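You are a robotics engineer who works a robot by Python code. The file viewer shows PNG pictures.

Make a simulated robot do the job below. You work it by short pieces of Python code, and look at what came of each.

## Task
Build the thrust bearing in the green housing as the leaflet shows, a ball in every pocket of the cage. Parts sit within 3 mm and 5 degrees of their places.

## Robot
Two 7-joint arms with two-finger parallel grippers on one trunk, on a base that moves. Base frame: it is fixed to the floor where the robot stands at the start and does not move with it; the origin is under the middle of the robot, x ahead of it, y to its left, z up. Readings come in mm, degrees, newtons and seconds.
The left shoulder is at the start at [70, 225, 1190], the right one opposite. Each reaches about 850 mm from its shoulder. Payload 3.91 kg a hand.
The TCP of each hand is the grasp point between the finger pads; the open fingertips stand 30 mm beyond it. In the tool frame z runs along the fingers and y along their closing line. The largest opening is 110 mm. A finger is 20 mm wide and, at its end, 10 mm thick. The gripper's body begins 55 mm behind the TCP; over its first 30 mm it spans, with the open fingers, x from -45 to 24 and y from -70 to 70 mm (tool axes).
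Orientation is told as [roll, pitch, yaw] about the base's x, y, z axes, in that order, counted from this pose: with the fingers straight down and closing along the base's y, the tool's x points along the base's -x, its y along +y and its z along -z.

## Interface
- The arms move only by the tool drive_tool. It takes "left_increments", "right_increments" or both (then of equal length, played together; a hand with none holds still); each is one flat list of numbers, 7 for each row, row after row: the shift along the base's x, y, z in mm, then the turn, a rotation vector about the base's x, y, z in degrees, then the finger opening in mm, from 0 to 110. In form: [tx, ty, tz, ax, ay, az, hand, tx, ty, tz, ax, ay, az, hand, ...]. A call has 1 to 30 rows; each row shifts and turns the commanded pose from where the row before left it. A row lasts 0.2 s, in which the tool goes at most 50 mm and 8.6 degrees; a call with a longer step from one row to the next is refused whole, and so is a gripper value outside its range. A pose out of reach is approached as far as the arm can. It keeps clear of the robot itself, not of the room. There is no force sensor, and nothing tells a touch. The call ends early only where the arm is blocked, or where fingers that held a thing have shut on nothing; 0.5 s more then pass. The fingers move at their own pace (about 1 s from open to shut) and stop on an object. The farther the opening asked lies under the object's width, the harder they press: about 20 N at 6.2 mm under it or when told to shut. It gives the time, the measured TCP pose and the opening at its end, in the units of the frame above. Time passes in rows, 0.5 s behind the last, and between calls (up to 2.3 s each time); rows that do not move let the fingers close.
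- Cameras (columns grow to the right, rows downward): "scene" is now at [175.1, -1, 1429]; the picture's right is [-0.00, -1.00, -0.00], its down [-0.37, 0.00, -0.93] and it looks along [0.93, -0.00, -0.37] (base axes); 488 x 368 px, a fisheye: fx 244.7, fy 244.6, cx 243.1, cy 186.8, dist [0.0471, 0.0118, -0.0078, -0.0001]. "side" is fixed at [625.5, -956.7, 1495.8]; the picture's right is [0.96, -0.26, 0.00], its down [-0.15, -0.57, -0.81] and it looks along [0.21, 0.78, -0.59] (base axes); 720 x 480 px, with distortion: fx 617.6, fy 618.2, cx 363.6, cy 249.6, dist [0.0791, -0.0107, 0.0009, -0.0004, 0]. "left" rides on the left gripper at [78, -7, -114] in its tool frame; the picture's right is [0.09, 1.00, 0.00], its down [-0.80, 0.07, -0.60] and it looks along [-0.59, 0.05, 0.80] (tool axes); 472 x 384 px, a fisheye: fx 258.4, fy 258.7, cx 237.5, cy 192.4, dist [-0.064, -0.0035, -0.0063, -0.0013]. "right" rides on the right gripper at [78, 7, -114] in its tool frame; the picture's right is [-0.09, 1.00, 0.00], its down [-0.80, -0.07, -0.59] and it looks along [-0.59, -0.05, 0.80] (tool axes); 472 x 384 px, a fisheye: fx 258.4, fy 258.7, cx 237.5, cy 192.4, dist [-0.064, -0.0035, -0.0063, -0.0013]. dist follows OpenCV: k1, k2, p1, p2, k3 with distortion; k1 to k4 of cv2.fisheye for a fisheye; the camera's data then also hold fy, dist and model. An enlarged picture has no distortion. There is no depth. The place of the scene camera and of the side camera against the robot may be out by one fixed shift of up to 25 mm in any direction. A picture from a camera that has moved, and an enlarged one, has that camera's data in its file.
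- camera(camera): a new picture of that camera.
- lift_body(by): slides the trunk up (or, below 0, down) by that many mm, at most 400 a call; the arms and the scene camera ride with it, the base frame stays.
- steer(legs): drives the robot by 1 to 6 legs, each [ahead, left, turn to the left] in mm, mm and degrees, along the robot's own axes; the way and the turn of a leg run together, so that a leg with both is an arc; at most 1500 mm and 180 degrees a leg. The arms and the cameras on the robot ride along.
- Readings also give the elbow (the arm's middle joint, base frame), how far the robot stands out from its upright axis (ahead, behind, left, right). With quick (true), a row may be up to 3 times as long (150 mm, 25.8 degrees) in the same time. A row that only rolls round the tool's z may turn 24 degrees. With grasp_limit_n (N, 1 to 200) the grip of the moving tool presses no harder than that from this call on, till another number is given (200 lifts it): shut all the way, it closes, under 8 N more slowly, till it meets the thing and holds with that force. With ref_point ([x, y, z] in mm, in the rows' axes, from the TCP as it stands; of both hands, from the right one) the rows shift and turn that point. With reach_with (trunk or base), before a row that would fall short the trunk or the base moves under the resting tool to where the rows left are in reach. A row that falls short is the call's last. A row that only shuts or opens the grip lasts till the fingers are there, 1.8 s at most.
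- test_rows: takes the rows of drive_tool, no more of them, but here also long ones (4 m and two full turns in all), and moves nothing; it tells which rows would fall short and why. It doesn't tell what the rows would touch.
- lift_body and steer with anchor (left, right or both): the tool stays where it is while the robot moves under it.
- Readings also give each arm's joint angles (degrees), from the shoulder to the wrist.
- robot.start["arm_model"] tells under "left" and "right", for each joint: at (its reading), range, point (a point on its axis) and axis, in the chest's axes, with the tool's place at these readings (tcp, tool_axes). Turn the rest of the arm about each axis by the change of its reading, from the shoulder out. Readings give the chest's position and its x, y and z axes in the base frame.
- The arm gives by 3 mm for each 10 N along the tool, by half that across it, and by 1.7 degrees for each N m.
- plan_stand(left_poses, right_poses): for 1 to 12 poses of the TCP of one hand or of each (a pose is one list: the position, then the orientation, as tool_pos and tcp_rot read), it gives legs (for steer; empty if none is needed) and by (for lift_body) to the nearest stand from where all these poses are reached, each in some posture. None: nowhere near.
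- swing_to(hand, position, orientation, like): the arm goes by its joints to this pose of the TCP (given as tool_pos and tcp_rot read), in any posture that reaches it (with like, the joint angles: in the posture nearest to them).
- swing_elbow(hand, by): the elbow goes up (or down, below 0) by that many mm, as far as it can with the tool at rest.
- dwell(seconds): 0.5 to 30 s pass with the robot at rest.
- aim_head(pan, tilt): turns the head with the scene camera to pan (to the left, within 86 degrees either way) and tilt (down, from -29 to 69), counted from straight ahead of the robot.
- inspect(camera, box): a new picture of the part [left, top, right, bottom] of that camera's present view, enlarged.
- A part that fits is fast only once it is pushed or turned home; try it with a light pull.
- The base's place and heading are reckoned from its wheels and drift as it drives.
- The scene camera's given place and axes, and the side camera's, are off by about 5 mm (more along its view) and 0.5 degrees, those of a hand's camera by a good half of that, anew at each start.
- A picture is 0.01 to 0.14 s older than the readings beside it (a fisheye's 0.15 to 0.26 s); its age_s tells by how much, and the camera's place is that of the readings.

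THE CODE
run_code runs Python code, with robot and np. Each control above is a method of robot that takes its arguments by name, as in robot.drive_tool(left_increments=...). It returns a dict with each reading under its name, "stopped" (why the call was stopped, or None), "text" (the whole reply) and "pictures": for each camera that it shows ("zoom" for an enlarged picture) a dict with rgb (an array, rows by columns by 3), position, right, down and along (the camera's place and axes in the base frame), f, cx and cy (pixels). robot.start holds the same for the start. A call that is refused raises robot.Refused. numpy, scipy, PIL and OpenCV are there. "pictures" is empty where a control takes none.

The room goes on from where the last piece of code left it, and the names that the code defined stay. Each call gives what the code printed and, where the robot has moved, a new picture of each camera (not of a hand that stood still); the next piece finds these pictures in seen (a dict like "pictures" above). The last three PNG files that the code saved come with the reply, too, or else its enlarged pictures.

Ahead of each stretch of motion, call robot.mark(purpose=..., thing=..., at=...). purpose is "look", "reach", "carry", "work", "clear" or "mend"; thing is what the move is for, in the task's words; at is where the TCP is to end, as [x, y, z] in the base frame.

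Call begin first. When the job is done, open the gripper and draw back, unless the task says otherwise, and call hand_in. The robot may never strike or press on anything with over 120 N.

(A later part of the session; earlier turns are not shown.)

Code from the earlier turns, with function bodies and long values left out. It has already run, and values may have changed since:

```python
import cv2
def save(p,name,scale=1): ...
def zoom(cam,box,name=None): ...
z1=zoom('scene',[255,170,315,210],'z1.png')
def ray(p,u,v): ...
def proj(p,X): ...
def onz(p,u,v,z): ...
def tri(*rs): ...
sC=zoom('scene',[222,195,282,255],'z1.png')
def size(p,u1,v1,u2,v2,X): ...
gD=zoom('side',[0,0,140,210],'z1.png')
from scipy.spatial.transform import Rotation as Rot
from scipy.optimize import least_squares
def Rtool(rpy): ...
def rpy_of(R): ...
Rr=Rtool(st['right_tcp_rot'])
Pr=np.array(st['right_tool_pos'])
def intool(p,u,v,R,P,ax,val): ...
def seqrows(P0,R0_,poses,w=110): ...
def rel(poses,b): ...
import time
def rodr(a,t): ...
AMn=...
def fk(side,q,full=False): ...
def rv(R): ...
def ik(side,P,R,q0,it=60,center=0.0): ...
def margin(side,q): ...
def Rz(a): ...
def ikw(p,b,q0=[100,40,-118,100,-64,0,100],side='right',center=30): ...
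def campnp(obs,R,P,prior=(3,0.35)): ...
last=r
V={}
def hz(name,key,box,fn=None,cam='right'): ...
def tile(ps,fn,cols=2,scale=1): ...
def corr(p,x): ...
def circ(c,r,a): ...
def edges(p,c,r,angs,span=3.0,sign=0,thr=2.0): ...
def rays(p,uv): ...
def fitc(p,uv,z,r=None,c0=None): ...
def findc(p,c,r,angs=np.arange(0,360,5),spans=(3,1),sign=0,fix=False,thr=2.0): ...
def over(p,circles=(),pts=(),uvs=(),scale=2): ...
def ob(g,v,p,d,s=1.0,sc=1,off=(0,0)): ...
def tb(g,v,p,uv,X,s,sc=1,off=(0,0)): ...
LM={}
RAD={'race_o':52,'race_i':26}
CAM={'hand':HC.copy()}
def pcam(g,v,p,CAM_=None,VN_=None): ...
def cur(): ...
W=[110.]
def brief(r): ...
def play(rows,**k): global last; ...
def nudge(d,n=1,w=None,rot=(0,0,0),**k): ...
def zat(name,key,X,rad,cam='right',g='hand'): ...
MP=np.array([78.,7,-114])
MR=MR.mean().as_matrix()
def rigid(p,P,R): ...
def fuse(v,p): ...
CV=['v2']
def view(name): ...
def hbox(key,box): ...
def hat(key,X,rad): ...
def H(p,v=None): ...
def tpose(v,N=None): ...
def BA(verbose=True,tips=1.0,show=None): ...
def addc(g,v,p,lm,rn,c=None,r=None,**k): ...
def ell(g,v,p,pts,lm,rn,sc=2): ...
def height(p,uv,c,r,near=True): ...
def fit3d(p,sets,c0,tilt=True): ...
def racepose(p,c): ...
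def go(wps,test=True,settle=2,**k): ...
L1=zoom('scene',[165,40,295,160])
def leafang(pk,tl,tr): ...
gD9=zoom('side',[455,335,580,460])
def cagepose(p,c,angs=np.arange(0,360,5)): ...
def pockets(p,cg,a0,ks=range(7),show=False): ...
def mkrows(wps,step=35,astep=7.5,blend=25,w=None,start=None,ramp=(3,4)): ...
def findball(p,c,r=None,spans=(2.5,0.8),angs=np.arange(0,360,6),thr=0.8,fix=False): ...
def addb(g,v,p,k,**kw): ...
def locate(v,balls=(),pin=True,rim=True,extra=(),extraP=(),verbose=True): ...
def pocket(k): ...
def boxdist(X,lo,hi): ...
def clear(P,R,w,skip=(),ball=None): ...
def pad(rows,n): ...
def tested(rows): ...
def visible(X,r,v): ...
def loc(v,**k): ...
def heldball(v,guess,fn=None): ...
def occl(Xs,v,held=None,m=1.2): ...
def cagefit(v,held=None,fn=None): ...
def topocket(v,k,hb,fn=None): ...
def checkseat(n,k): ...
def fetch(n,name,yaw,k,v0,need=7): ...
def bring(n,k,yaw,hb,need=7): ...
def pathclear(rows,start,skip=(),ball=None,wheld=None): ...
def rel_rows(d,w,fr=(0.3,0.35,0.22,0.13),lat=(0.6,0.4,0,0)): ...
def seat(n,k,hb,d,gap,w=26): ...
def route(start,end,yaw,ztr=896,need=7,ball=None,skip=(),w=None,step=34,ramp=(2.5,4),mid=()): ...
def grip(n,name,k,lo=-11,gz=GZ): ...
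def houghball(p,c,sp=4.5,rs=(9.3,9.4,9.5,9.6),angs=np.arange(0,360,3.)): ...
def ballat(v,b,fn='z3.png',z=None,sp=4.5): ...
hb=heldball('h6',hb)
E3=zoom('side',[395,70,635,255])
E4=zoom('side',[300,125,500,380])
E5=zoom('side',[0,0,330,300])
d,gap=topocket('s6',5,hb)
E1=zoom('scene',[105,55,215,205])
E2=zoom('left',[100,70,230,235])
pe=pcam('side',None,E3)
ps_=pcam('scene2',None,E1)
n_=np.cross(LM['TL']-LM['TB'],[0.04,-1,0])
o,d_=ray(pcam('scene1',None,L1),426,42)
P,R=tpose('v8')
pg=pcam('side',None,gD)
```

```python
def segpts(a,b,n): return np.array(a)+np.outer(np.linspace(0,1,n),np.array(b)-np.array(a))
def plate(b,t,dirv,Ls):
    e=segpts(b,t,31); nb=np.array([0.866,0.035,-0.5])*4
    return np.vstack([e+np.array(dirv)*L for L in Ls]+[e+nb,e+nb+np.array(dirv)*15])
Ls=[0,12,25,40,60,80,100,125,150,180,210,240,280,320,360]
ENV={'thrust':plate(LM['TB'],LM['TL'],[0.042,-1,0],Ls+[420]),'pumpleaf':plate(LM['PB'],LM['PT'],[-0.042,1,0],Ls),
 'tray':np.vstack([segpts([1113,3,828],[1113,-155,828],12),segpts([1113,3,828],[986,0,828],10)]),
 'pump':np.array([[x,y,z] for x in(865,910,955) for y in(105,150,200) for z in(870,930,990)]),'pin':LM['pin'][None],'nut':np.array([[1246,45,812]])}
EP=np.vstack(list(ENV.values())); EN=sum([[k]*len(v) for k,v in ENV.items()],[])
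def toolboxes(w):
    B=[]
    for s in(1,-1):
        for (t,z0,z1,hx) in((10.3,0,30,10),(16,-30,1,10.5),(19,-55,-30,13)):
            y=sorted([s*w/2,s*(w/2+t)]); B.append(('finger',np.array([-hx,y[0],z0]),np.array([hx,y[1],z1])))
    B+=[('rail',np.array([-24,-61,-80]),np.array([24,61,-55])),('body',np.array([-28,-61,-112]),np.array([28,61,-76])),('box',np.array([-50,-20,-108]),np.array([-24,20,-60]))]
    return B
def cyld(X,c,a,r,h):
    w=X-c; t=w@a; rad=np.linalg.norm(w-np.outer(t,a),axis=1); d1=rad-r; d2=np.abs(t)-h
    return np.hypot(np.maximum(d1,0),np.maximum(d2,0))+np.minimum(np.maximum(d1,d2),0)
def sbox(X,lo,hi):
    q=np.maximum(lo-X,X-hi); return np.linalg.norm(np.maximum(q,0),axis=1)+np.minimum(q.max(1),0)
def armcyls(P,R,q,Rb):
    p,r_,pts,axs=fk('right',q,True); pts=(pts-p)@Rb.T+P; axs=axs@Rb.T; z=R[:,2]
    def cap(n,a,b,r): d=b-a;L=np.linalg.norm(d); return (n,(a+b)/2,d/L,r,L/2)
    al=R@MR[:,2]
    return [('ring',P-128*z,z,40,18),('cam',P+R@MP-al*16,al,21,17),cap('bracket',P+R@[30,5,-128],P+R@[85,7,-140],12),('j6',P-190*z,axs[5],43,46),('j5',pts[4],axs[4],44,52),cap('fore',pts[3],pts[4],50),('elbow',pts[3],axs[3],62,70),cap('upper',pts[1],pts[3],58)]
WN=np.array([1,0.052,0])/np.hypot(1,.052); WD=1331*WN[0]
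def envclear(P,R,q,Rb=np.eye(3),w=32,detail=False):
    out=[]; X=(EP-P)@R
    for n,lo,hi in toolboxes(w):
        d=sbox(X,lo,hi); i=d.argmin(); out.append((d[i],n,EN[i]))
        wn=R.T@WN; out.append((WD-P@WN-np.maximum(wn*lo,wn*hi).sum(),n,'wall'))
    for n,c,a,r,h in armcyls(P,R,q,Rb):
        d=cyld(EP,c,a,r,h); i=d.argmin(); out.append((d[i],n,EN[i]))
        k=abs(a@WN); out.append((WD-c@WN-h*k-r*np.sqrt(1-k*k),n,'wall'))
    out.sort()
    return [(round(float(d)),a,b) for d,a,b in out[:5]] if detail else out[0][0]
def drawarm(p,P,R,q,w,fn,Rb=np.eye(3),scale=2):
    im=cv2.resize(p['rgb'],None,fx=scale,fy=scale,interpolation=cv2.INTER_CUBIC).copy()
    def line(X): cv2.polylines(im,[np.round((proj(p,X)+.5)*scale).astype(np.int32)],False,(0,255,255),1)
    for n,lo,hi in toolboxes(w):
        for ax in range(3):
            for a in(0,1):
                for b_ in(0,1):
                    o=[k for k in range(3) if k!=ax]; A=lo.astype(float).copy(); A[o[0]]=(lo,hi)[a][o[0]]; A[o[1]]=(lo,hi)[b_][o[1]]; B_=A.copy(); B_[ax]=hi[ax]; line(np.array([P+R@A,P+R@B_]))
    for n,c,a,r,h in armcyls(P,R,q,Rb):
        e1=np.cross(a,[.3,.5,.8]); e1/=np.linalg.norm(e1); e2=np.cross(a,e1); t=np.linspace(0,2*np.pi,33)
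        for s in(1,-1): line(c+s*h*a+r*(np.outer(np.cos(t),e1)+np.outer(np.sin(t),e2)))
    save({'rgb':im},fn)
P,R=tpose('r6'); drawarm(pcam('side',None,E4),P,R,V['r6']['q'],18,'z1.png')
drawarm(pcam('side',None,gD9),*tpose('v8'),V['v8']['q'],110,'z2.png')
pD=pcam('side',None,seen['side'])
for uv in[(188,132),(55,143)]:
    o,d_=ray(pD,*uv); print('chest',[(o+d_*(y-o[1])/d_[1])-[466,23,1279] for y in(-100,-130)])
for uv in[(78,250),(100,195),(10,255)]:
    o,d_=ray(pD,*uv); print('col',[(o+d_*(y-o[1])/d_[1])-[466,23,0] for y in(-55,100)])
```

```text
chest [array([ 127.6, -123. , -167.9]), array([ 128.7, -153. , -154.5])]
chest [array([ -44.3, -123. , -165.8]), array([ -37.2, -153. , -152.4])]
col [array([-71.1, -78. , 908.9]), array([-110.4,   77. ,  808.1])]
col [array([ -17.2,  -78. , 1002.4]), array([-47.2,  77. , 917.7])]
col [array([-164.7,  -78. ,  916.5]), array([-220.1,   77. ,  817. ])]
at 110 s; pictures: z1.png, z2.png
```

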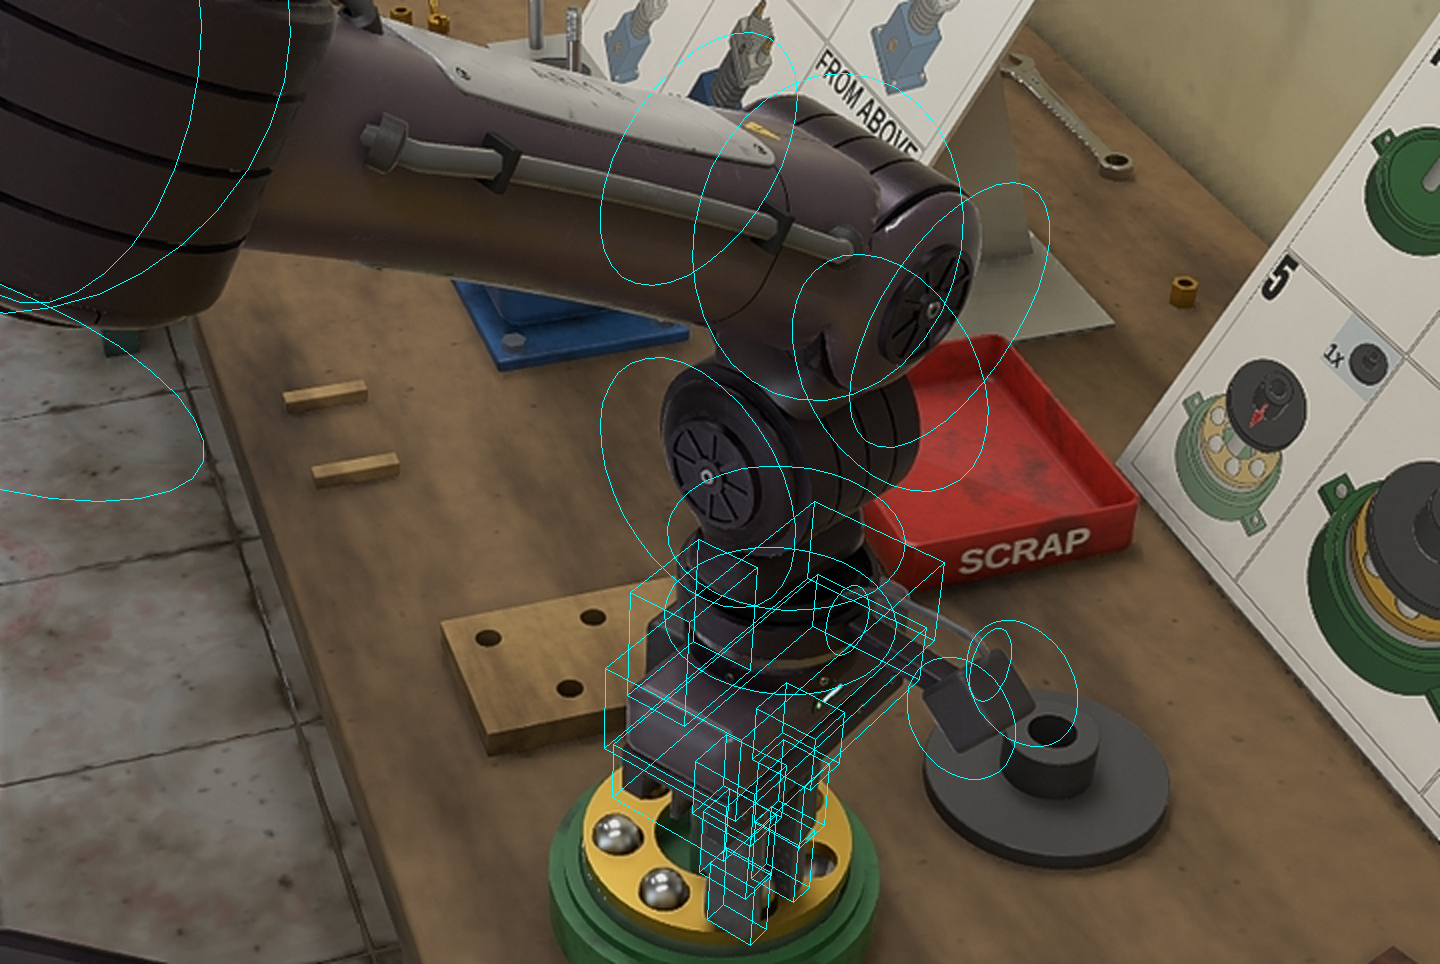

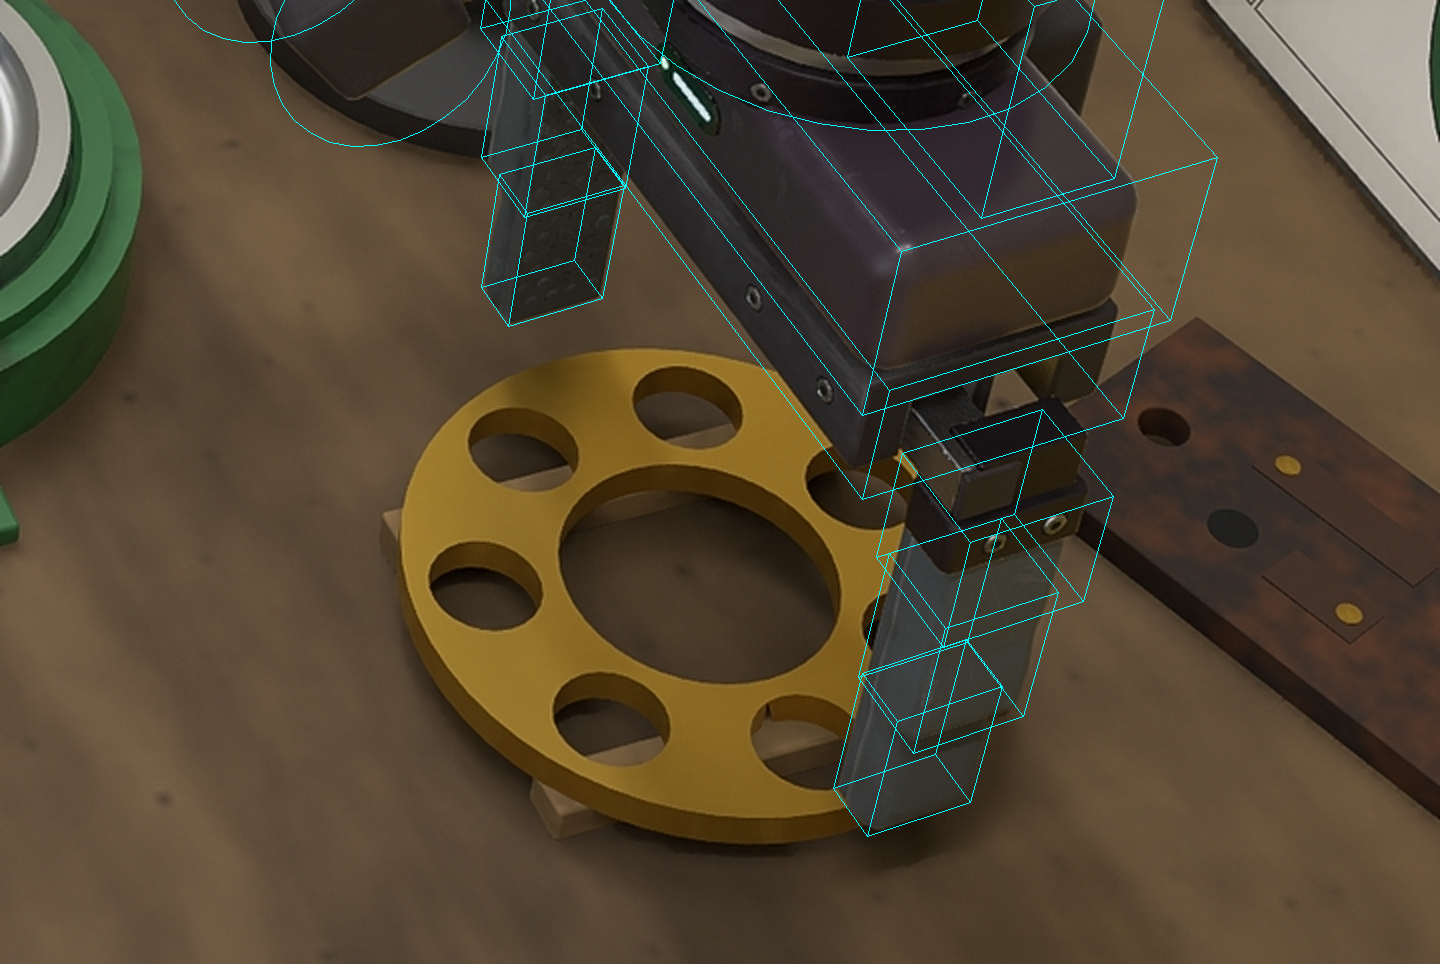

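```python
def toolboxes(w):
    B=[]
    for s in(1,-1):
        for (t,z0,z1,hx) in((10.3,0,30,10),(16,-45,1,10.5),(17,-62,-45,12)):
            y=sorted([s*w/2,s*(w/2+t)]); B.append(('finger',np.array([-hx,y[0],z0]),np.array([hx,y[1],z1])))
    return B+[('rail',np.array([-24,-61,-80]),np.array([24,61,-58])),('body',np.array([-25,-61,-112]),np.array([25,61,-76])),('box',np.array([-47,-20,-108]),np.array([-24,20,-60]))]
def armcyls(P,R,q,Rb):
    z=R[:,2]
    def cap(n,a,b,r): d=b-a;L=np.linalg.norm(d); return (n,(a+b)/2,d/L,r,L/2)
    al=R@MR[:,2]; out=[('ring',P-128*z,z,38,18),('cam',P+R@MP-al*13,al,20,16),cap('bracket',P+R@[30,5,-128],P+R@[85,7,-138],12)]
    if q is None: return out+[('j6',P-190*z,z,48,36),('j5',P-262*z,z,55,40)]
    p,r_,pts,axs=fk('right',q,True); pts=(pts-p)@Rb.T+P; axs=axs@Rb.T
    return out+[('j6',P-190*z,axs[5],36,42),('j5',pts[4],axs[4],38,50),cap('fore',pts[3],pts[4],47),('elbow',pts[3],axs[3],62,70),cap('upper',pts[1],pts[3],58)]
def Rg(psi,th,ph): return Rtool([0,0,psi])@rodr(np.array([1.,0,0]),np.radians(ph))@rodr(np.array([0,1.,0]),np.radians(th))
B7=LM['b7'].copy(); res=[]
for psi in range(-90,270,5):
    for th in range(-40,41,4):
        for ph in(-5,0,5):
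            R=Rg(psi,th,ph); P=B7-R@[0,0,24.5]; res.append((round(envclear(P,R,None),1),psi,th,ph))
res.sort(reverse=True)
for lim in(12,16,20,24,32,40):
    for rng_ in((-90,20),(20,200),(200,270)):
        r_=[x for x in res if abs(x[2])<=lim and rng_[0]<=x[1]<rng_[1]][0]; R=Rg(*r_[1:]); print(lim,r_,'up',(-R[:,2]*100).round(),'camdir',(R[:,0]*100).round(),envclear(B7-R@[0,0,24.5],R,None,detail=True)[:4])
```

```text
12 (np.float64(15.4), -85, -12, -5) up [-10.  20.  97.] camdir [ -7.  98. -21.] [(15, 'rail', 'wall'), (17, 'body', 'wall'), (17, 'box', 'thrust'), (23, 'j6', 'thrust')]
12 (np.float64(8.7), 110, 12, 0) up [-7. 20. 98.] camdir [ 33. -92.  21.] [(9, 'rail', 'wall'), (9, 'cam', 'thrust'), (10, 'body', 'wall'), (13, 'body', 'thrust')]
12 (np.float64(10.6), 265, -8, -5) up [-7. 15. 99.] camdir [ 10.  99. -14.] [(11, 'rail', 'wall'), (12, 'body', 'wall'), (13, 'box', 'thrust'), (13, 'j6', 'thrust')]
16 (np.float64(16.0), -80, -16, -5) up [-13.  26.  96.] camdir [-14.  95. -27.] [(16, 'rail', 'wall'), (18, 'j5', 'pumpleaf'), (18, 'body', 'wall'), (23, 'box', 'thrust')]
16 (np.float64(10.9), 130, 16, -5) up [-11.  27.  96.] camdir [ 64. -72.  27.] [(11, 'body', 'thrust'), (14, 'rail', 'thrust'), (14, 'rail', 'wall'), (15, 'cam', 'wall')]
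16 (np.float64(10.6), 265, -8, -5) up [-7. 15. 99.] camdir [ 10.  99. -14.] [(11, 'rail', 'wall'), (12, 'body', 'wall'), (13, 'box', 'thrust'), (13, 'j6', 'thrust')]
20 (np.float64(16.0), -80, -16, -5) up [-13.  26.  96.] camdir [-14.  95. -27.] [(16, 'rail', 'wall'), (18, 'j5', 'pumpleaf'), (18, 'body', 'wall'), (23, 'box', 'thrust')]
20 (np.float64(14.1), 125, 20, -5) up [-13.  33.  94.] camdir [ 56. -75.  34.] [(14, 'rail', 'wall'), (16, 'body', 'wall'), (16, 'j5', 'pumpleaf'), (17, 'body', 'thrust')]
20 (np.float64(10.6), 265, -8, -5) up [-7. 15. 99.] camdir [ 10.  99. -14.] [(11, 'rail', 'wall'), (12, 'body', 'wall'), (13, 'box', 'thrust'), (13, 'j6', 'thrust')]
24 (np.float64(16.0), -80, -16, -5) up [-13.  26.  96.] camdir [-14.  95. -27.] [(16, 'rail', 'wall'), (18, 'j5', 'pumpleaf'), (18, 'body', 'wall'), (23, 'box', 'thrust')]
24 (np.float64(14.1), 125, 20, -5) up [-13.  33.  94.] camdir [ 56. -75.  34.] [(14, 'rail', 'wall'), (16, 'body', 'wall'), (16, 'j5', 'pumpleaf'), (17, 'body', 'thrust')]
24 (np.float64(10.6), 265, -8, -5) up [-7. 15. 99.] camdir [ 10.  99. -14.] [(11, 'rail', 'wall'), (12, 'body', 'wall'), (13, 'box', 'thrust'), (13, 'j6', 'thrust')]
32 (np.float64(16.0), -80, -16, -5) up [-13.  26.  96.] camdir [-14.  95. -27.] [(16, 'rail', 'wall'), (18, 'j5', 'pumpleaf'), (18, 'body', 'wall'), (23, 'box', 'thrust')]
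32 (np.float64(15.4), 95, 32, 5) up [-12.  52.  84.] camdir [  3. -85.  53.] [(15, 'rail', 'wall'), (17, 'body', 'wall'), (17, 'cam', 'thrust'), (21, 'j5', 'pumpleaf')]
32 (np.float64(10.6), 265, -8, -5) up [-7. 15. 99.] camdir [ 10.  99. -14.] [(11, 'rail', 'wall'), (12, 'body', 'wall'), (13, 'box', 'thrust'), (13, 'j6', 'thrust')]
40 (np.float64(16.0), -80, -16, -5) up [-13.  26.  96.] camdir [-14.  95. -27.] [(16, 'rail', 'wall'), (18, 'j5', 'pumpleaf'), (18, 'body', 'wall'), (23, 'box', 'thrust')]
40 (np.float64(15.4), 95, 32, 5) up [-12.  52.  84.] camdir [  3. -85.  53.] [(15, 'rail', 'wall'), (17, 'body', 'wall'), (17, 'cam', 'thrust'), (21, 'j5', 'pumpleaf')]
40 (np.float64(10.6), 265, -8, -5) up [-7. 15. 99.] camdir [ 10.  99. -14.] [(11, 'rail', 'wall'), (12, 'body', 'wall'), (13, 'box', 'thrust'), (13, 'j6', 'thrust')]
at 110 s; pictures: none, as the robot has not moved
```

```python
def dip(R,hb,w=28):
    return max(-(R@(np.array([a,b_,30])-hb))[2] for a in(10,-10) for b_ in(w/2+10,-w/2-10))
out=[]
for base in[(700,23,1280,0),(720,60,1280,0),(700,23,1200,0),(660,23,1200,0),(720,23,1280,0)]:
    res=[]
    for psi in list(range(265,311,5))+list(range(110,141,10)):
        q0=[90,10,-118,50,-64,10,150-psi]
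        for th in(12,16,20,24):
            for ph in(-4,-2,0):
                R=Rg(psi,-th if psi>200 else th,ph if psi>200 else ph); hbx=np.array([2.0 if psi>200 else -2,0,24.8]); P=B7-R@hbx
                q,e=ikw([*P,R],base,q0,center=30)
                if e<1: res.append((round(envclear(P,R,q),1),psi,th,ph,round(dip(R,hbx),1),np.round(q).astype(int).tolist(),envclear(P,R,q,detail=True)[:4]))
    res.sort(reverse=True); print(base,len(res))
    for ph in(-4,-2,0):
        r_=[x for x in res if x[3]==ph]
        if r_: print('  ',r_[0])
```

```text
(700, 23, 1280, 0) 161
   (np.float64(15.0), 280, 20, -4, np.float64(9.3), [78, -8, -121, 41, -73, -4, -134], [(15, 'j5', 'pumpleaf'), (15, 'rail', 'wall'), (17, 'body', 'wall'), (20, 'fore', 'pumpleaf')])
   (np.float64(13.1), 285, 20, -2, np.float64(8.5), [79, -8, -122, 42, -73, -2, -139], [(13, 'rail', 'wall'), (15, 'j5', 'pumpleaf'), (15, 'body', 'wall'), (20, 'fore', 'pumpleaf')])
   (np.float64(11.7), 290, 20, 0, np.float64(7.6), [79, -9, -124, 42, -72, 0, -144], [(12, 'rail', 'wall'), (13, 'body', 'wall'), (14, 'j5', 'pumpleaf'), (19, 'fore', 'pumpleaf')])
(720, 60, 1280, 0) 168
   (np.float64(16.1), 285, 20, -4, np.float64(9.3), [82, 3, -122, 61, -70, -8, -132], [(16, 'rail', 'wall'), (17, 'j5', 'pumpleaf'), (18, 'body', 'wall'), (24, 'rail', 'thrust')])
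   (np.float64(15.2), 295, 20, -2, np.float64(8.5), [83, 4, -123, 64, -68, -9, -141], [(15, 'j5', 'pumpleaf'), (16, 'rail', 'thrust'), (17, 'rail', 'wall'), (17, 'body', 'thrust')])
   (np.float64(13.8), 295, 20, 0, np.float64(7.6), [83, 2, -124, 61, -69, -6, -142], [(14, 'rail', 'wall'), (16, 'body', 'wall'), (18, 'j5', 'pumpleaf'), (18, 'rail', 'thrust')])
(700, 23, 1200, 0) 168
   (np.float64(14.6), 285, 16, -4, np.float64(8.9), [95, -1, -125, 64, -70, 6, -129], [(15, 'j5', 'pumpleaf'), (15, 'rail', 'wall'), (17, 'body', 'wall'), (17, 'fore', 'pumpleaf')])
   (np.float64(12.9), 290, 16, -2, np.float64(8.0), [95, -1, -126, 63, -70, 8, -134], [(13, 'rail', 'wall'), (15, 'body', 'wall'), (16, 'rail', 'thrust'), (16, 'j5', 'pumpleaf')])
   (np.float64(11.5), 295, 16, 0, np.float64(7.2), [95, -2, -127, 62, -69, 9, -139], [(12, 'rail', 'wall'), (13, 'body', 'thrust'), (13, 'body', 'wall'), (13, 'rail', 'thrust')])
(660, 23, 1200, 0) 150
   (np.float64(13.8), 275, 12, -4, np.float64(8.4), [91, -6, -126, 45, -70, 15, -131], [(14, 'rail', 'wall'), (15, 'body', 'wall'), (18, 'box', 'thrust'), (20, 'j5', 'pumpleaf')])
   (np.float64(10.7), 275, 12, -2, np.float64(7.6), [90, -8, -129, 40, -71, 20, -133], [(11, 'rail', 'wall'), (11, 'body', 'wall'), (20, 'j5', 'pumpleaf'), (20, 'box', 'thrust')])
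   (np.float64(9.0), 120, 16, 0, np.float64(7.2), [90, -5, -123, 47, -72, 7, 25], [(9, 'body', 'thrust'), (10, 'cam', 'thrust'), (10, 'rail', 'thrust'), (12, 'j5', 'pumpleaf')])
(720, 23, 1280, 0) 167
   (np.float64(15.7), 285, 20, -4, np.float64(9.3), [81, -4, -121, 54, -72, -7, -132], [(16, 'j5', 'pumpleaf'), (16, 'rail', 'wall'), (18, 'body', 'wall'), (22, 'fore', 'pumpleaf')])
   (np.float64(14.7), 290, 20, -2, np.float64(8.5), [81, -4, -122, 54, -71, -6, -137], [(15, 'rail', 'wall'), (16, 'j5', 'pumpleaf'), (17, 'body', 'wall'), (21, 'rail', 'thrust')])
   (np.float64(13.8), 295, 20, 0, np.float64(7.6), [82, -4, -123, 54, -71, -4, -142], [(14, 'rail', 'wall'), (16, 'body', 'wall'), (16, 'j5', 'pumpleaf'), (18, 'rail', 'thrust')])
at 110 s; pictures: none, as the robot has not moved
```

```python
BASE2=np.array([725,70,1280,0.])
def setleft(PL):
    global EP,EN
    ENV['left']=np.array([PL+[x,y,z] for x in(-25,0,25) for y in(-70,-40) for z in range(-30,260,20)]+[PL+[x,-25,z] for x in(-105,-80) for z in(100,130)])
    EP=np.vstack(list(ENV.values())); EN=sum([[k]*len(v) for k,v in ENV.items()],[])
setleft(BASE2[:3]+[482,114,-6])
HB7=np.array([2.0,0,24.6]); res=[]
for psi in range(284,302,2):
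    for th in(17,19,21,23):
        for ph in(-3,-2,-1):
            R=Rg(psi,-th,ph); P=B7-R@HB7; q,e=ikw([*P,R],BASE2,[85,4,-122,62,-68,-8,150-psi])
            if dip(R,HB7)<8.6: res.append((round(envclear(P,R,q,w=30),1),psi,th,ph,round(dip(R,HB7),1)))
res.sort(reverse=True); print(res[:4]); _,psi,th,ph,_=res[0]
RG=Rg(psi,-th,ph); PG=B7-RG@HB7; qG,e=ikw([*PG,RG],BASE2,[85,4,-122,62,-68,-8,150-psi]); print(PG,rpy_of(RG),qG,envclear(PG,RG,qG,detail=True))
def allclear(P,R,q,Rb=np.eye(3),w=32):
    out=[]; X=(EP-P)@R; near=np.linalg.norm(X,axis=1)<260; Xn=X[near] if near.any() else X[:1]; wn=R.T@WN
    for n,lo,hi in toolboxes(w):
        out+=[sbox(Xn,lo,hi).min(),WD-P@WN-np.maximum(wn*lo,wn*hi).sum()]
    for n,c,a,r,h in armcyls(P,R,q,Rb)[:6]:
        k=abs(a@WN); out+=[cyld(EP,c,a,r,h).min(),WD-c@WN-h*k-r*np.sqrt(1-k*k)]
    return np.array(out)
def fkw(q,base):
    p,r_=fk('right',q); Rb=Rz(base[3]); return base[:3]+Rb@p,Rb@r_
def optpath(Q,base,m=45,it=25):
    Q=Q.copy(); n=len(Q)
    def res(x):
        Qx=np.vstack([Q[0],x.reshape(-1,7),Q[-1]]); F=[fkw(q,base) for q in Qx]; out=[]
        for i in range(1,n-1):
            c=allclear(*F[i],Qx[i]); lim=np.minimum(Qx[i]-AMn['right']['lo'],AMn['right']['hi']-Qx[i])
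            a=np.r_[F[i+1][0]-2*F[i][0]+F[i-1][0],150*(rv(F[i+1][1]@F[i][1].T)-rv(F[i][1]@F[i-1][1].T))]
            out.append(np.r_[np.maximum(0,m-c)**2/20,a*1.0,0.25*(F[i+1][0]-F[i][0]),3*np.maximum(0,14-lim),1.0*(Qx[i,2]+121)])
        return np.concatenate(out)
    k=len(res(Q[1:-1].ravel()))//(n-2); S=np.zeros((k*(n-2),7*(n-2)),bool)
    for i in range(n-2): S[i*k:(i+1)*k,max(0,i-1)*7:(i+2)*7]=True
    s=least_squares(res,Q[1:-1].ravel(),jac_sparsity=S,diff_step=None,max_nfev=it); Q[1:-1]=s.x.reshape(-1,7); return Q
S0=(np.array([1090,-200,945.]),Rtool([0,0,200])); PRE=PG+[-3,5,24]
_,path=mkrows([([1200,-60,975],Rg(265,-6,0)),([1245,-35,915],Rg(287,-16,-1)),(PRE,RG)],step=32,start=S0,ramp=(1,1))
Q=[];q=[100,30,-120,100,-64,0,-60]
for P,R in [S0]+path: q,e=ikw([*P,R],BASE2,q); Q.append(q)
t=time.time(); Q=optpath(np.array(Q),BASE2); print(time.time()-t)
for q in Q:
    P,R=fkw(q,BASE2); print(P,rpy_of(R),np.round(q).astype(int),envclear(P,R,q,detail=True)[:3])
```

```text
[(np.float64(15.7), 294, 19, -2, np.float64(8.5)), (np.float64(15.3), 294, 21, -1, np.float64(8.3)), (np.float64(15.1), 296, 19, -1, np.float64(8.1)), (np.float64(14.9), 292, 19, -2, np.float64(8.5))]
[1261.4  -46.2  833.5] [  2.1 -19.  -66.7] [  83.8    6.6 -122.7   66.4  -67.4   -8.8 -139.9] [(16, 'rail', 'wall'), (16, 'rail', 'thrust'), (17, 'body', 'thrust'), (18, 'body', 'wall'), (20, 'j5', 'pumpleaf')]
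9.544122219085693
[1090. -200.  945.] [  -0.    0. -160.] [ 102   65 -119  122  -72   -5  -55] [(82, 'cam', 'thrust'), (84, 'finger', 'thrust'), (91, 'finger', 'tray')]
[1097.3 -168.7  955.2] [  -3.4    1.2 -150. ] [ 105   61 -121  122  -68   -1  -61] [(78, 'finger', 'thrust'), (84, 'cam', 'thrust'), (89, 'finger', 'thrust')]
[1104.5 -139.4  964.6] [  -6.6    3.  -140.1] [ 106   57 -121  121  -66    4  -68] [(73, 'finger', 'thrust'), (83, 'finger', 'thrust'), (85, 'rail', 'thrust')]
[1111.8 -112.1  972.7] [  -9.3    5.1 -130.5] [ 107   53 -121  119  -63    9  -76] [(68, 'finger', 'thrust'), (75, 'rail', 'thrust'), (77, 'finger', 'thrust')]
[1119.6  -87.   979.2] [ -11.5    7.3 -121.1] [ 108   48 -121  116  -61   14  -83] [(64, 'finger', 'thrust'), (65, 'rail', 'thrust'), (70, 'finger', 'thrust')]
[1128.2  -64.4  983.7] [ -13.1    9.6 -112.2] [ 108   43 -121  112  -59   19  -91] [(55, 'cam', 'pumpleaf'), (56, 'rail', 'thrust'), (62, 'body', 'thrust')]
[1138.   -44.6  985.4] [ -14.2   11.4 -103.6] [ 108   38 -121  108  -58   23  -98] [(46, 'cam', 'pumpleaf'), (50, 'rail', 'thrust'), (55, 'body', 'thrust')]
[1149.5  -28.3  983.7] [-14.7  12.7 -95.7] [ 107   33 -121  103  -58   27 -106] [(39, 'rail', 'thrust'), (41, 'body', 'thrust'), (44, 'cam', 'pumpleaf')]
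[1163.1  -16.2  977.5] [-14.8  13.1 -88.5] [ 105   28 -121   96  -59   30 -114] [(38, 'body', 'thrust'), (39, 'rail', 'thrust'), (42, 'cam', 'pumpleaf')]
[1178.2   -8.5  966.1] [-14.3  12.3 -82.3] [ 103   23 -121   90  -61   31 -122] [(37, 'rail', 'pumpleaf'), (38, 'box', 'thrust'), (38, 'cam', 'pumpleaf')]
[1192.8   -3.9  949.3] [-12.7   9.5 -77. ] [ 101   18 -121   84  -64   29 -128] [(35, 'cam', 'pumpleaf'), (35, 'box', 'thrust'), (37, 'body', 'pumpleaf')]
[1205.5   -3.1  928.2] [ -9.9   4.4 -72.6] [  98   14 -121   80  -66   23 -132] [(35, 'body', 'pumpleaf'), (37, 'cam', 'pumpleaf'), (37, 'box', 'thrust')]
[1218.3   -6.8  905. ] [ -6.3  -2.9 -69.4] [  95   11 -121   77  -68   14 -134] [(35, 'box', 'thrust'), (37, 'body', 'pumpleaf'), (37, 'body', 'wall')]
[1235.2  -18.8  881.4] [ -2.4 -11.1 -67.4] [  91    8 -121   74  -70    3 -135] [(30, 'box', 'thrust'), (33, 'rail', 'wall'), (33, 'body', 'wall')]
[1258.4  -41.2  857.5] [  2.1 -19.  -66.7] [  88    7 -124   71  -68   -6 -137] [(17, 'rail', 'thrust'), (18, 'j5', 'pumpleaf'), (18, 'rail', 'wall')]
at 110 s; pictures: none, as the robot has not moved
```

```python
PATH=[fkw(q,BASE2) for q in Q]
sh=BASE2[:3]-[466,23,1280]
def longrows(start,poses,w=26):
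    P,R=start; rows=[]
    for Pn,Rn in poses:
        rows+=list(Pn-P)+list(np.degrees(Rot.from_matrix(Rn@R.T).as_rotvec()))+[w]; P,R=Pn,Rn
    return [float(x) for x in rows]
P,R=tpose('r6')
seq=[(P+[0,0,65],R)]+[(p-sh,r_) for p,r_ in PATH[::2]+[(PG,RG)]]
print(robot.test_rows(right_increments=longrows((P,R),seq))['text'])
pk=pocket(6)
for yaw in(144,234,54):
    seq=[(P+[0,0,65],R),(PATH[0][0]-sh,PATH[0][1]),(np.array([980,-290,940])-sh,Rtool([0,0,(200+yaw)/2])),(pk+[0,0,70]-sh,Rtool([0,0,yaw])),(pk+[0,0,31]-sh,Rtool([0,0,yaw])),(pk+[0,0,70]-sh,Rtool([0,0,yaw])),(LM['cap']+[0,0,18]-sh,Rtool([0,0,yaw])),(LM['pin']+[0,0,65]-sh,Rtool([0,0,yaw])),(LM['pin']+[0,0,5]-sh,Rtool([0,0,yaw]))]
    print(yaw,robot.test_rows(right_increments=longrows((P,R),seq))['text'])
    q=[102,65,-119,122,-72,-5,-55]
    if yaw==144:
        for p,r_ in seq[2:]: q,e=ikw([*(p+sh),r_],BASE2,q); print('   ',np.round(q),round(e))
```

```text
every row is in reach
144 right hand would fall short: row 8 (row 8: joint 4, 5 at its end (1 is at the shoulder); short by 16.0 mm and 0.0 degrees; another posture of the arm reaches the last pose; with reach_with the robot looks for a place from which the rows are in reach)
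    [ 36. 101. -61. 136. -67. -10. -47.] 0
    [ 28. 121. -82. 137. -36. -11. -41.] 0
    [ 21. 114. -82. 132. -29. -15. -42.] 0
    [ 27. 121. -82. 137. -35. -11. -41.] 0
    [ 31.  87. -68. 120. -59. -20. -27.] 0
    [ 37. 134. -87. 144. -39.  -9. -44.] 35
    [ 22. 120. -88. 140. -26. -18. -45.] 0
234 right hand would fall short: row 8 (row 8: joint 4, 5 at its end (1 is at the shoulder); short by 19.0 mm and 0.0 degrees; another posture of the arm reaches the last pose; with reach_with the robot looks for a place from which the rows are in reach)
54 right hand would fall short: row 8 (row 8: joint 4, 5 at its end (1 is at the shoulder); short by 17.0 mm and 0.0 degrees; another posture of the arm reaches the last pose; with reach_with the robot looks for a place from which the rows are in reach)
at 110 s; pictures: scene, side
```

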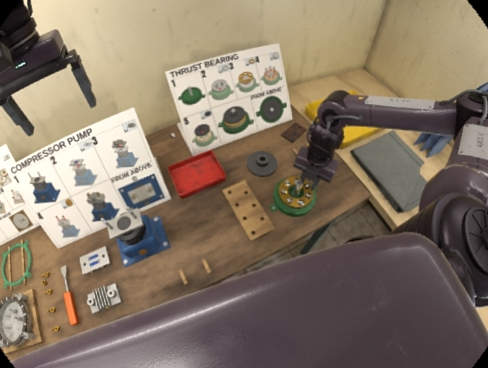

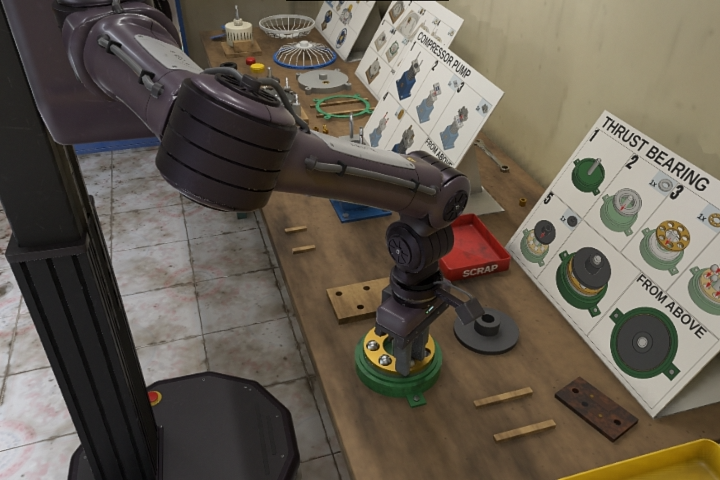

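```python
robot.mark(purpose='reach',thing='ball',at=[float(x) for x in PG])
st_=tpose('r6'); P=st_[0]
rows,path=mkrows([([P[0],P[1],940],None),(PATH[0][0]-sh,PATH[0][1])],step=36,astep=8.3,blend=20,start=st_,ramp=(2.5,2))
for i,(p,_) in enumerate(path): rows[i,6]=31 if p[2]>925 else W[0]
cl=pathclear(rows,st_); print(cl); assert cl[2:].min()>7
play(tested(rows)); assert last['stopped'] is None
last=robot.steer(legs=[[259,47,0]]); print(last['text'])
```

```text
[ 3.7  7.4 15.5 16.7 18.1 18.6 20.3 21.2 21.3 21.9 26.2 34.4 43.6]
t 112.8 stop None pos [829.2, -246.7, 944.4] rot [-0.2, 0.2, -159.6] w 31.3 q [100.1, 66.4, -116.8, 123.4, -72.7, -6.3, -55.4] chest [466.1, 23.5, 1278.8]
time: 114.9
left_tool_pos: [1208.2, 180.8, 1272.9]
left_tcp_rot: [0.1, 0.1, -0.3]
left_width: 109.6
left_joint angles: [145.7, 17.1, -123.3, 87.1, -83.6, 52.4, 146.7]
left_elbow: [963.9, 367.8, 1515.9]
right_tool_pos: [1087.0, -202.6, 943.8]
right_tcp_rot: [-0.3, 0.1, -159.9]
right_width: 31.3
right_joint angles: [100.3, 66.8, -116.8, 123.8, -72.9, -6.3, -55.3]
right_elbow: [917.4, -423.4, 1296.5]
trunk travel left (down, up): [-775.0, 165.0]
robot x, y, heading: [717.4, 69.7, -0.4]
stands out: [541.0, 265.0, 374.0, 568.0]
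chest position: [726.6, 69.2, 1279.7]
chest axes: [[1.0, -0.0048, -0.0068], [0.0048, 1.0, 0.0007], [0.0068, -0.0007, 1.0]]
head pan, tilt: [-24.9, 57.9]
at 115 s; pictures: scene, right, left, side
```

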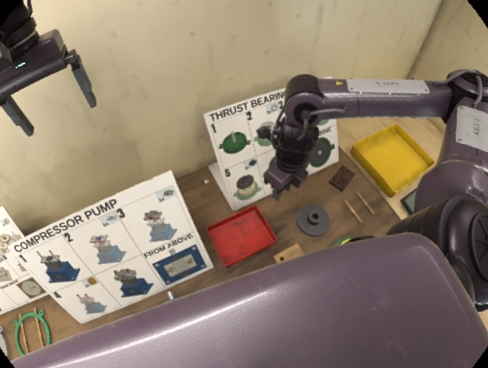

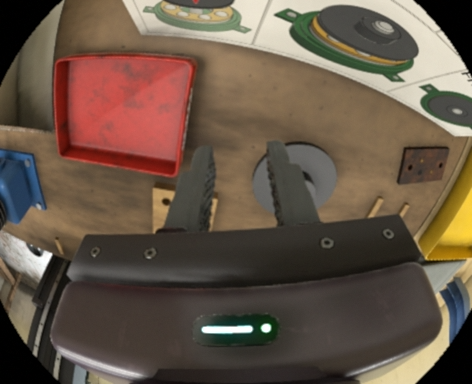

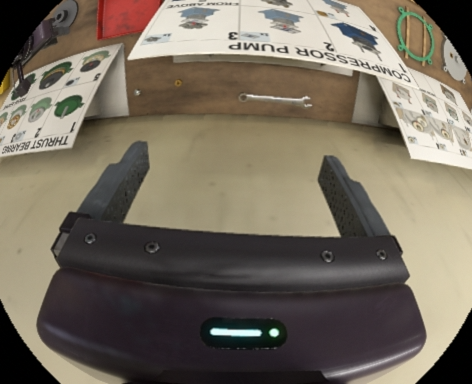

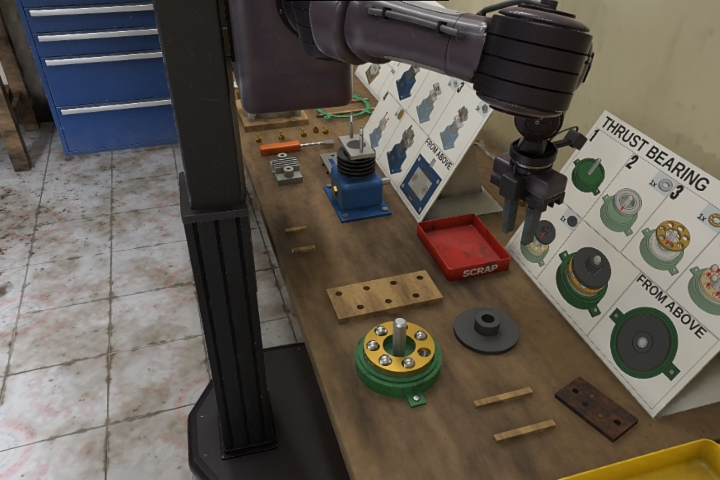

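```python
view('w1'); ks=('TB','PB','h2','bolt2','bolt1','c3'); pw=[hat(k,LM[k],25) for k in ks]
tile([over(H(p),pts=[LM[k]],scale=1) for p,k in zip(pw,ks)],'z1.png',3)
E6=zoom('left',[65,25,215,155]); save({'rgb':over(pcam('left1',None,E6),pts=[LM[k] for k in('TL','TB','TF','PT','b7')])},'z2.png')
E7=zoom('scene',[150,100,260,275]); save({'rgb':over(pcam('scene2',None,E7),pts=[LM[k] for k in('TL','TB','TF','PT','PB','b7')])},'z3.png')
```

```text
at 115 s; pictures: z1.png, z2.png, z3.png
```

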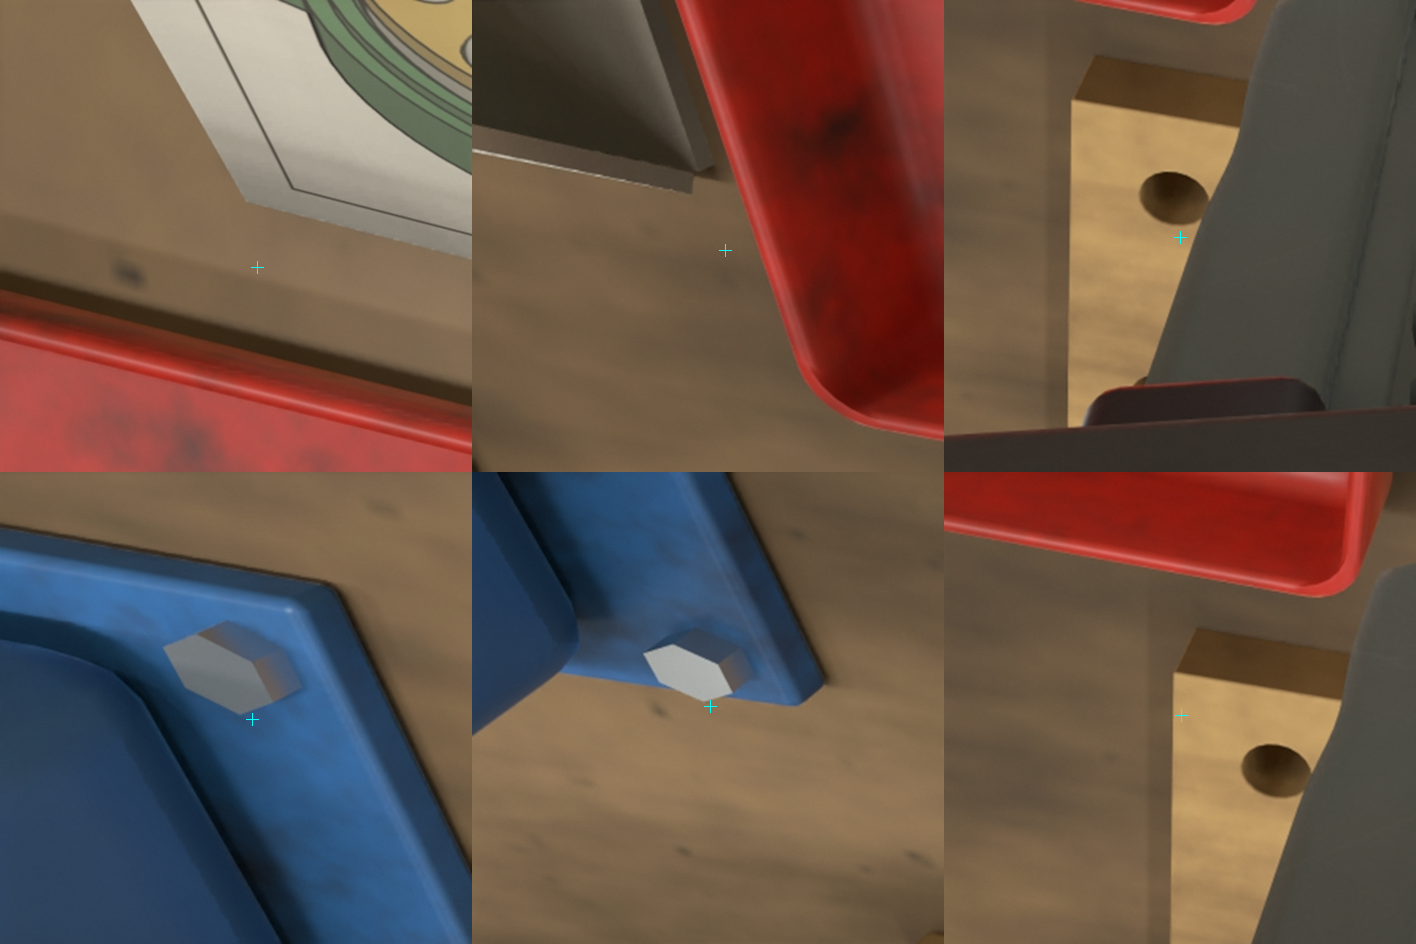

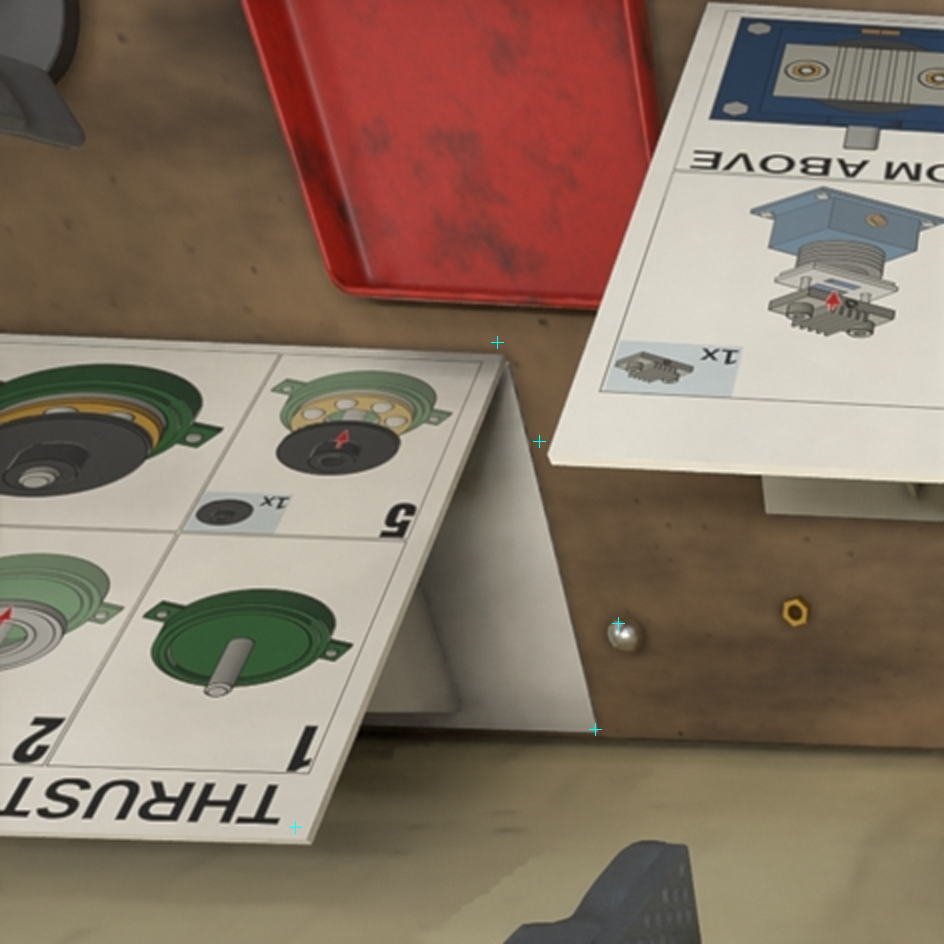

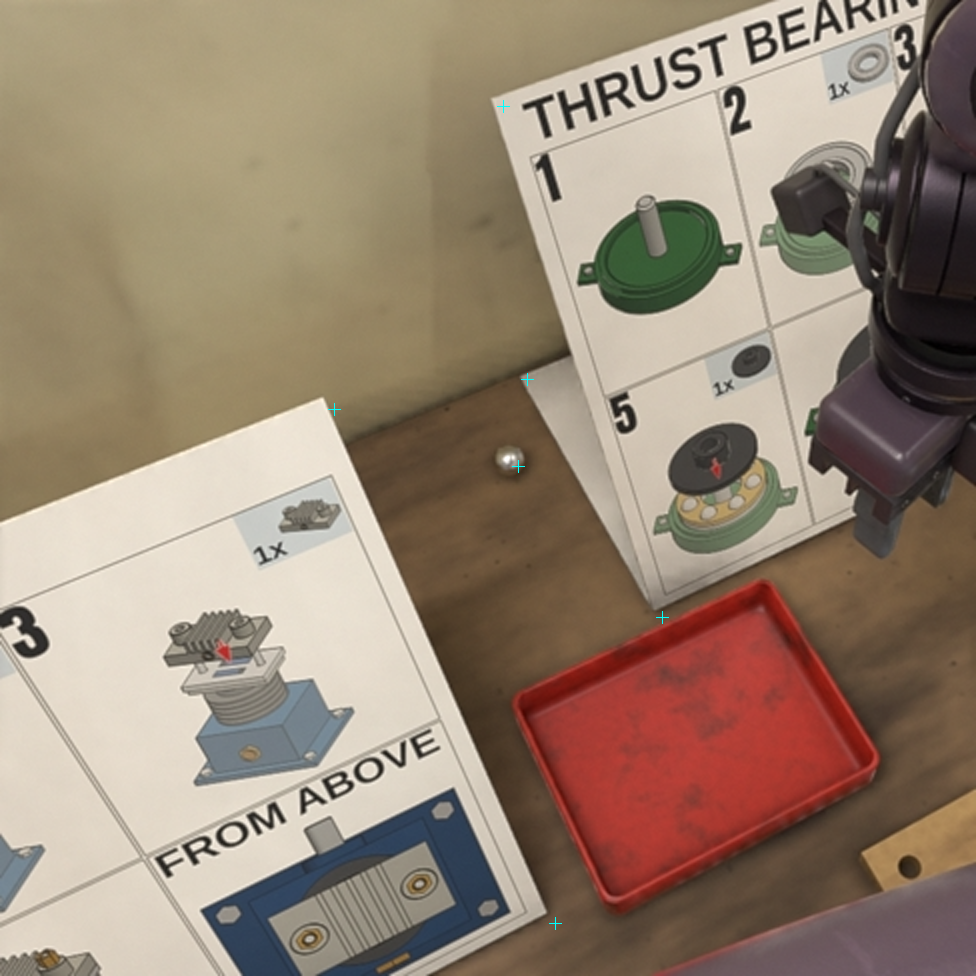

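```python
V['w1']['loose']=15
ob('hand','w1',pw[0],{'TB':(246,201)},s=2); ob('hand','w1',pw[1],{'PB':(713,167)},off=(472,0),s=3); ob('hand','w1',pw[2],{'h2':(1174,198),'c3':(1072,99)},off=(944,0),s=1.5)
ob('hand','w1',pw[3],{'bolt2':(218,674)},off=(0,472),s=2); ob('hand','w1',pw[4],{'bolt1':(689,673)},off=(472,472),s=2)
CAM['left2']=CAM['left1'].copy(); CAM['scene3']=CAM['scene2'].copy()
ob('left2',None,E6,{'TB':(504,354),'PT':(548,461),'TF':(596,731),'TL':(308,842),'b7':(624.5,635),'PB':(707,2),'PF':(765,513)},sc=2)
ob('scene3',None,E7,{'TL':(492,98),'PT':(324,397),'TF':(521,376),'b7':(510,460),'TB':(655,609),'PB':(547,913),'c3':(859,854),'h2':(909.5,866)},sc=2)
BA(False)
for k in('TL','TB','TF','PT','PB','PF','b7','pin'): print(k,LM[k])
P,R=tpose('w1'); Pq,Rq=V['w1']['P'],V['w1']['R']; dR=R@Rq.T; print('shift',P-Pq,np.degrees(rv(dR)).round(2).tolist())
FR=[Rz(np.degrees(rv(dR))[2]),None]; FR[1]=P-FR[0]@Pq
pl=pcam('left2',None,E6); print('wall',[onz(pl,u/2,v/2,800.5) for u,v in[(450,733),(620,742),(800,748),(940,751)]],'nut',onz(pl,397,306,812))
def view(name):
    r=last; V[name]=v=dict(P=np.array(r['right_tool_pos']),R=Rtool(r['right_tcp_rot']),w=r['right_width'],q=np.array(r['right_joint angles']),pics={})
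    p=robot.camera(camera='right')['pictures']['right']; fuse(v,p)
    v['Praw']=v['P'].copy(); v['Rraw']=v['R'].copy(); v['P']=FR[0]@v['P']+FR[1]; v['R']=FR[0]@v['R']
    v['full']=rigid(dict(p),v['P'],v['R']); CV[0]=name; return v
W_=zoom('left',[110,70,200,135]); save(W_,'z1.png',2)
```

```text
TL [1286.   -83.7 1063.6]
TB [1136.2  -90.1  805.4]
TF [1329.   -82.   801.2]
PT [1155.6   34.2 1063.2]
PB [1006.6   28.3  800.6]
PF [1196.9   35.9  801.7]
b7 [1265.9  -51.3  808.9]
pin [ 848.1 -323.6  887.1]
shift [-8.  -1.7  1.3] [-0.14, -0.01, -0.07]
wall [array([1337.3, -176. ,  800.5]), array([1335. ,  -69.1,  800.5]), array([1330.3,   45.9,  800.5]), array([1325.4,  136. ,  800.5])] nut [1246.2   50.4  812. ]
at 115 s; pictures: z1.png
```

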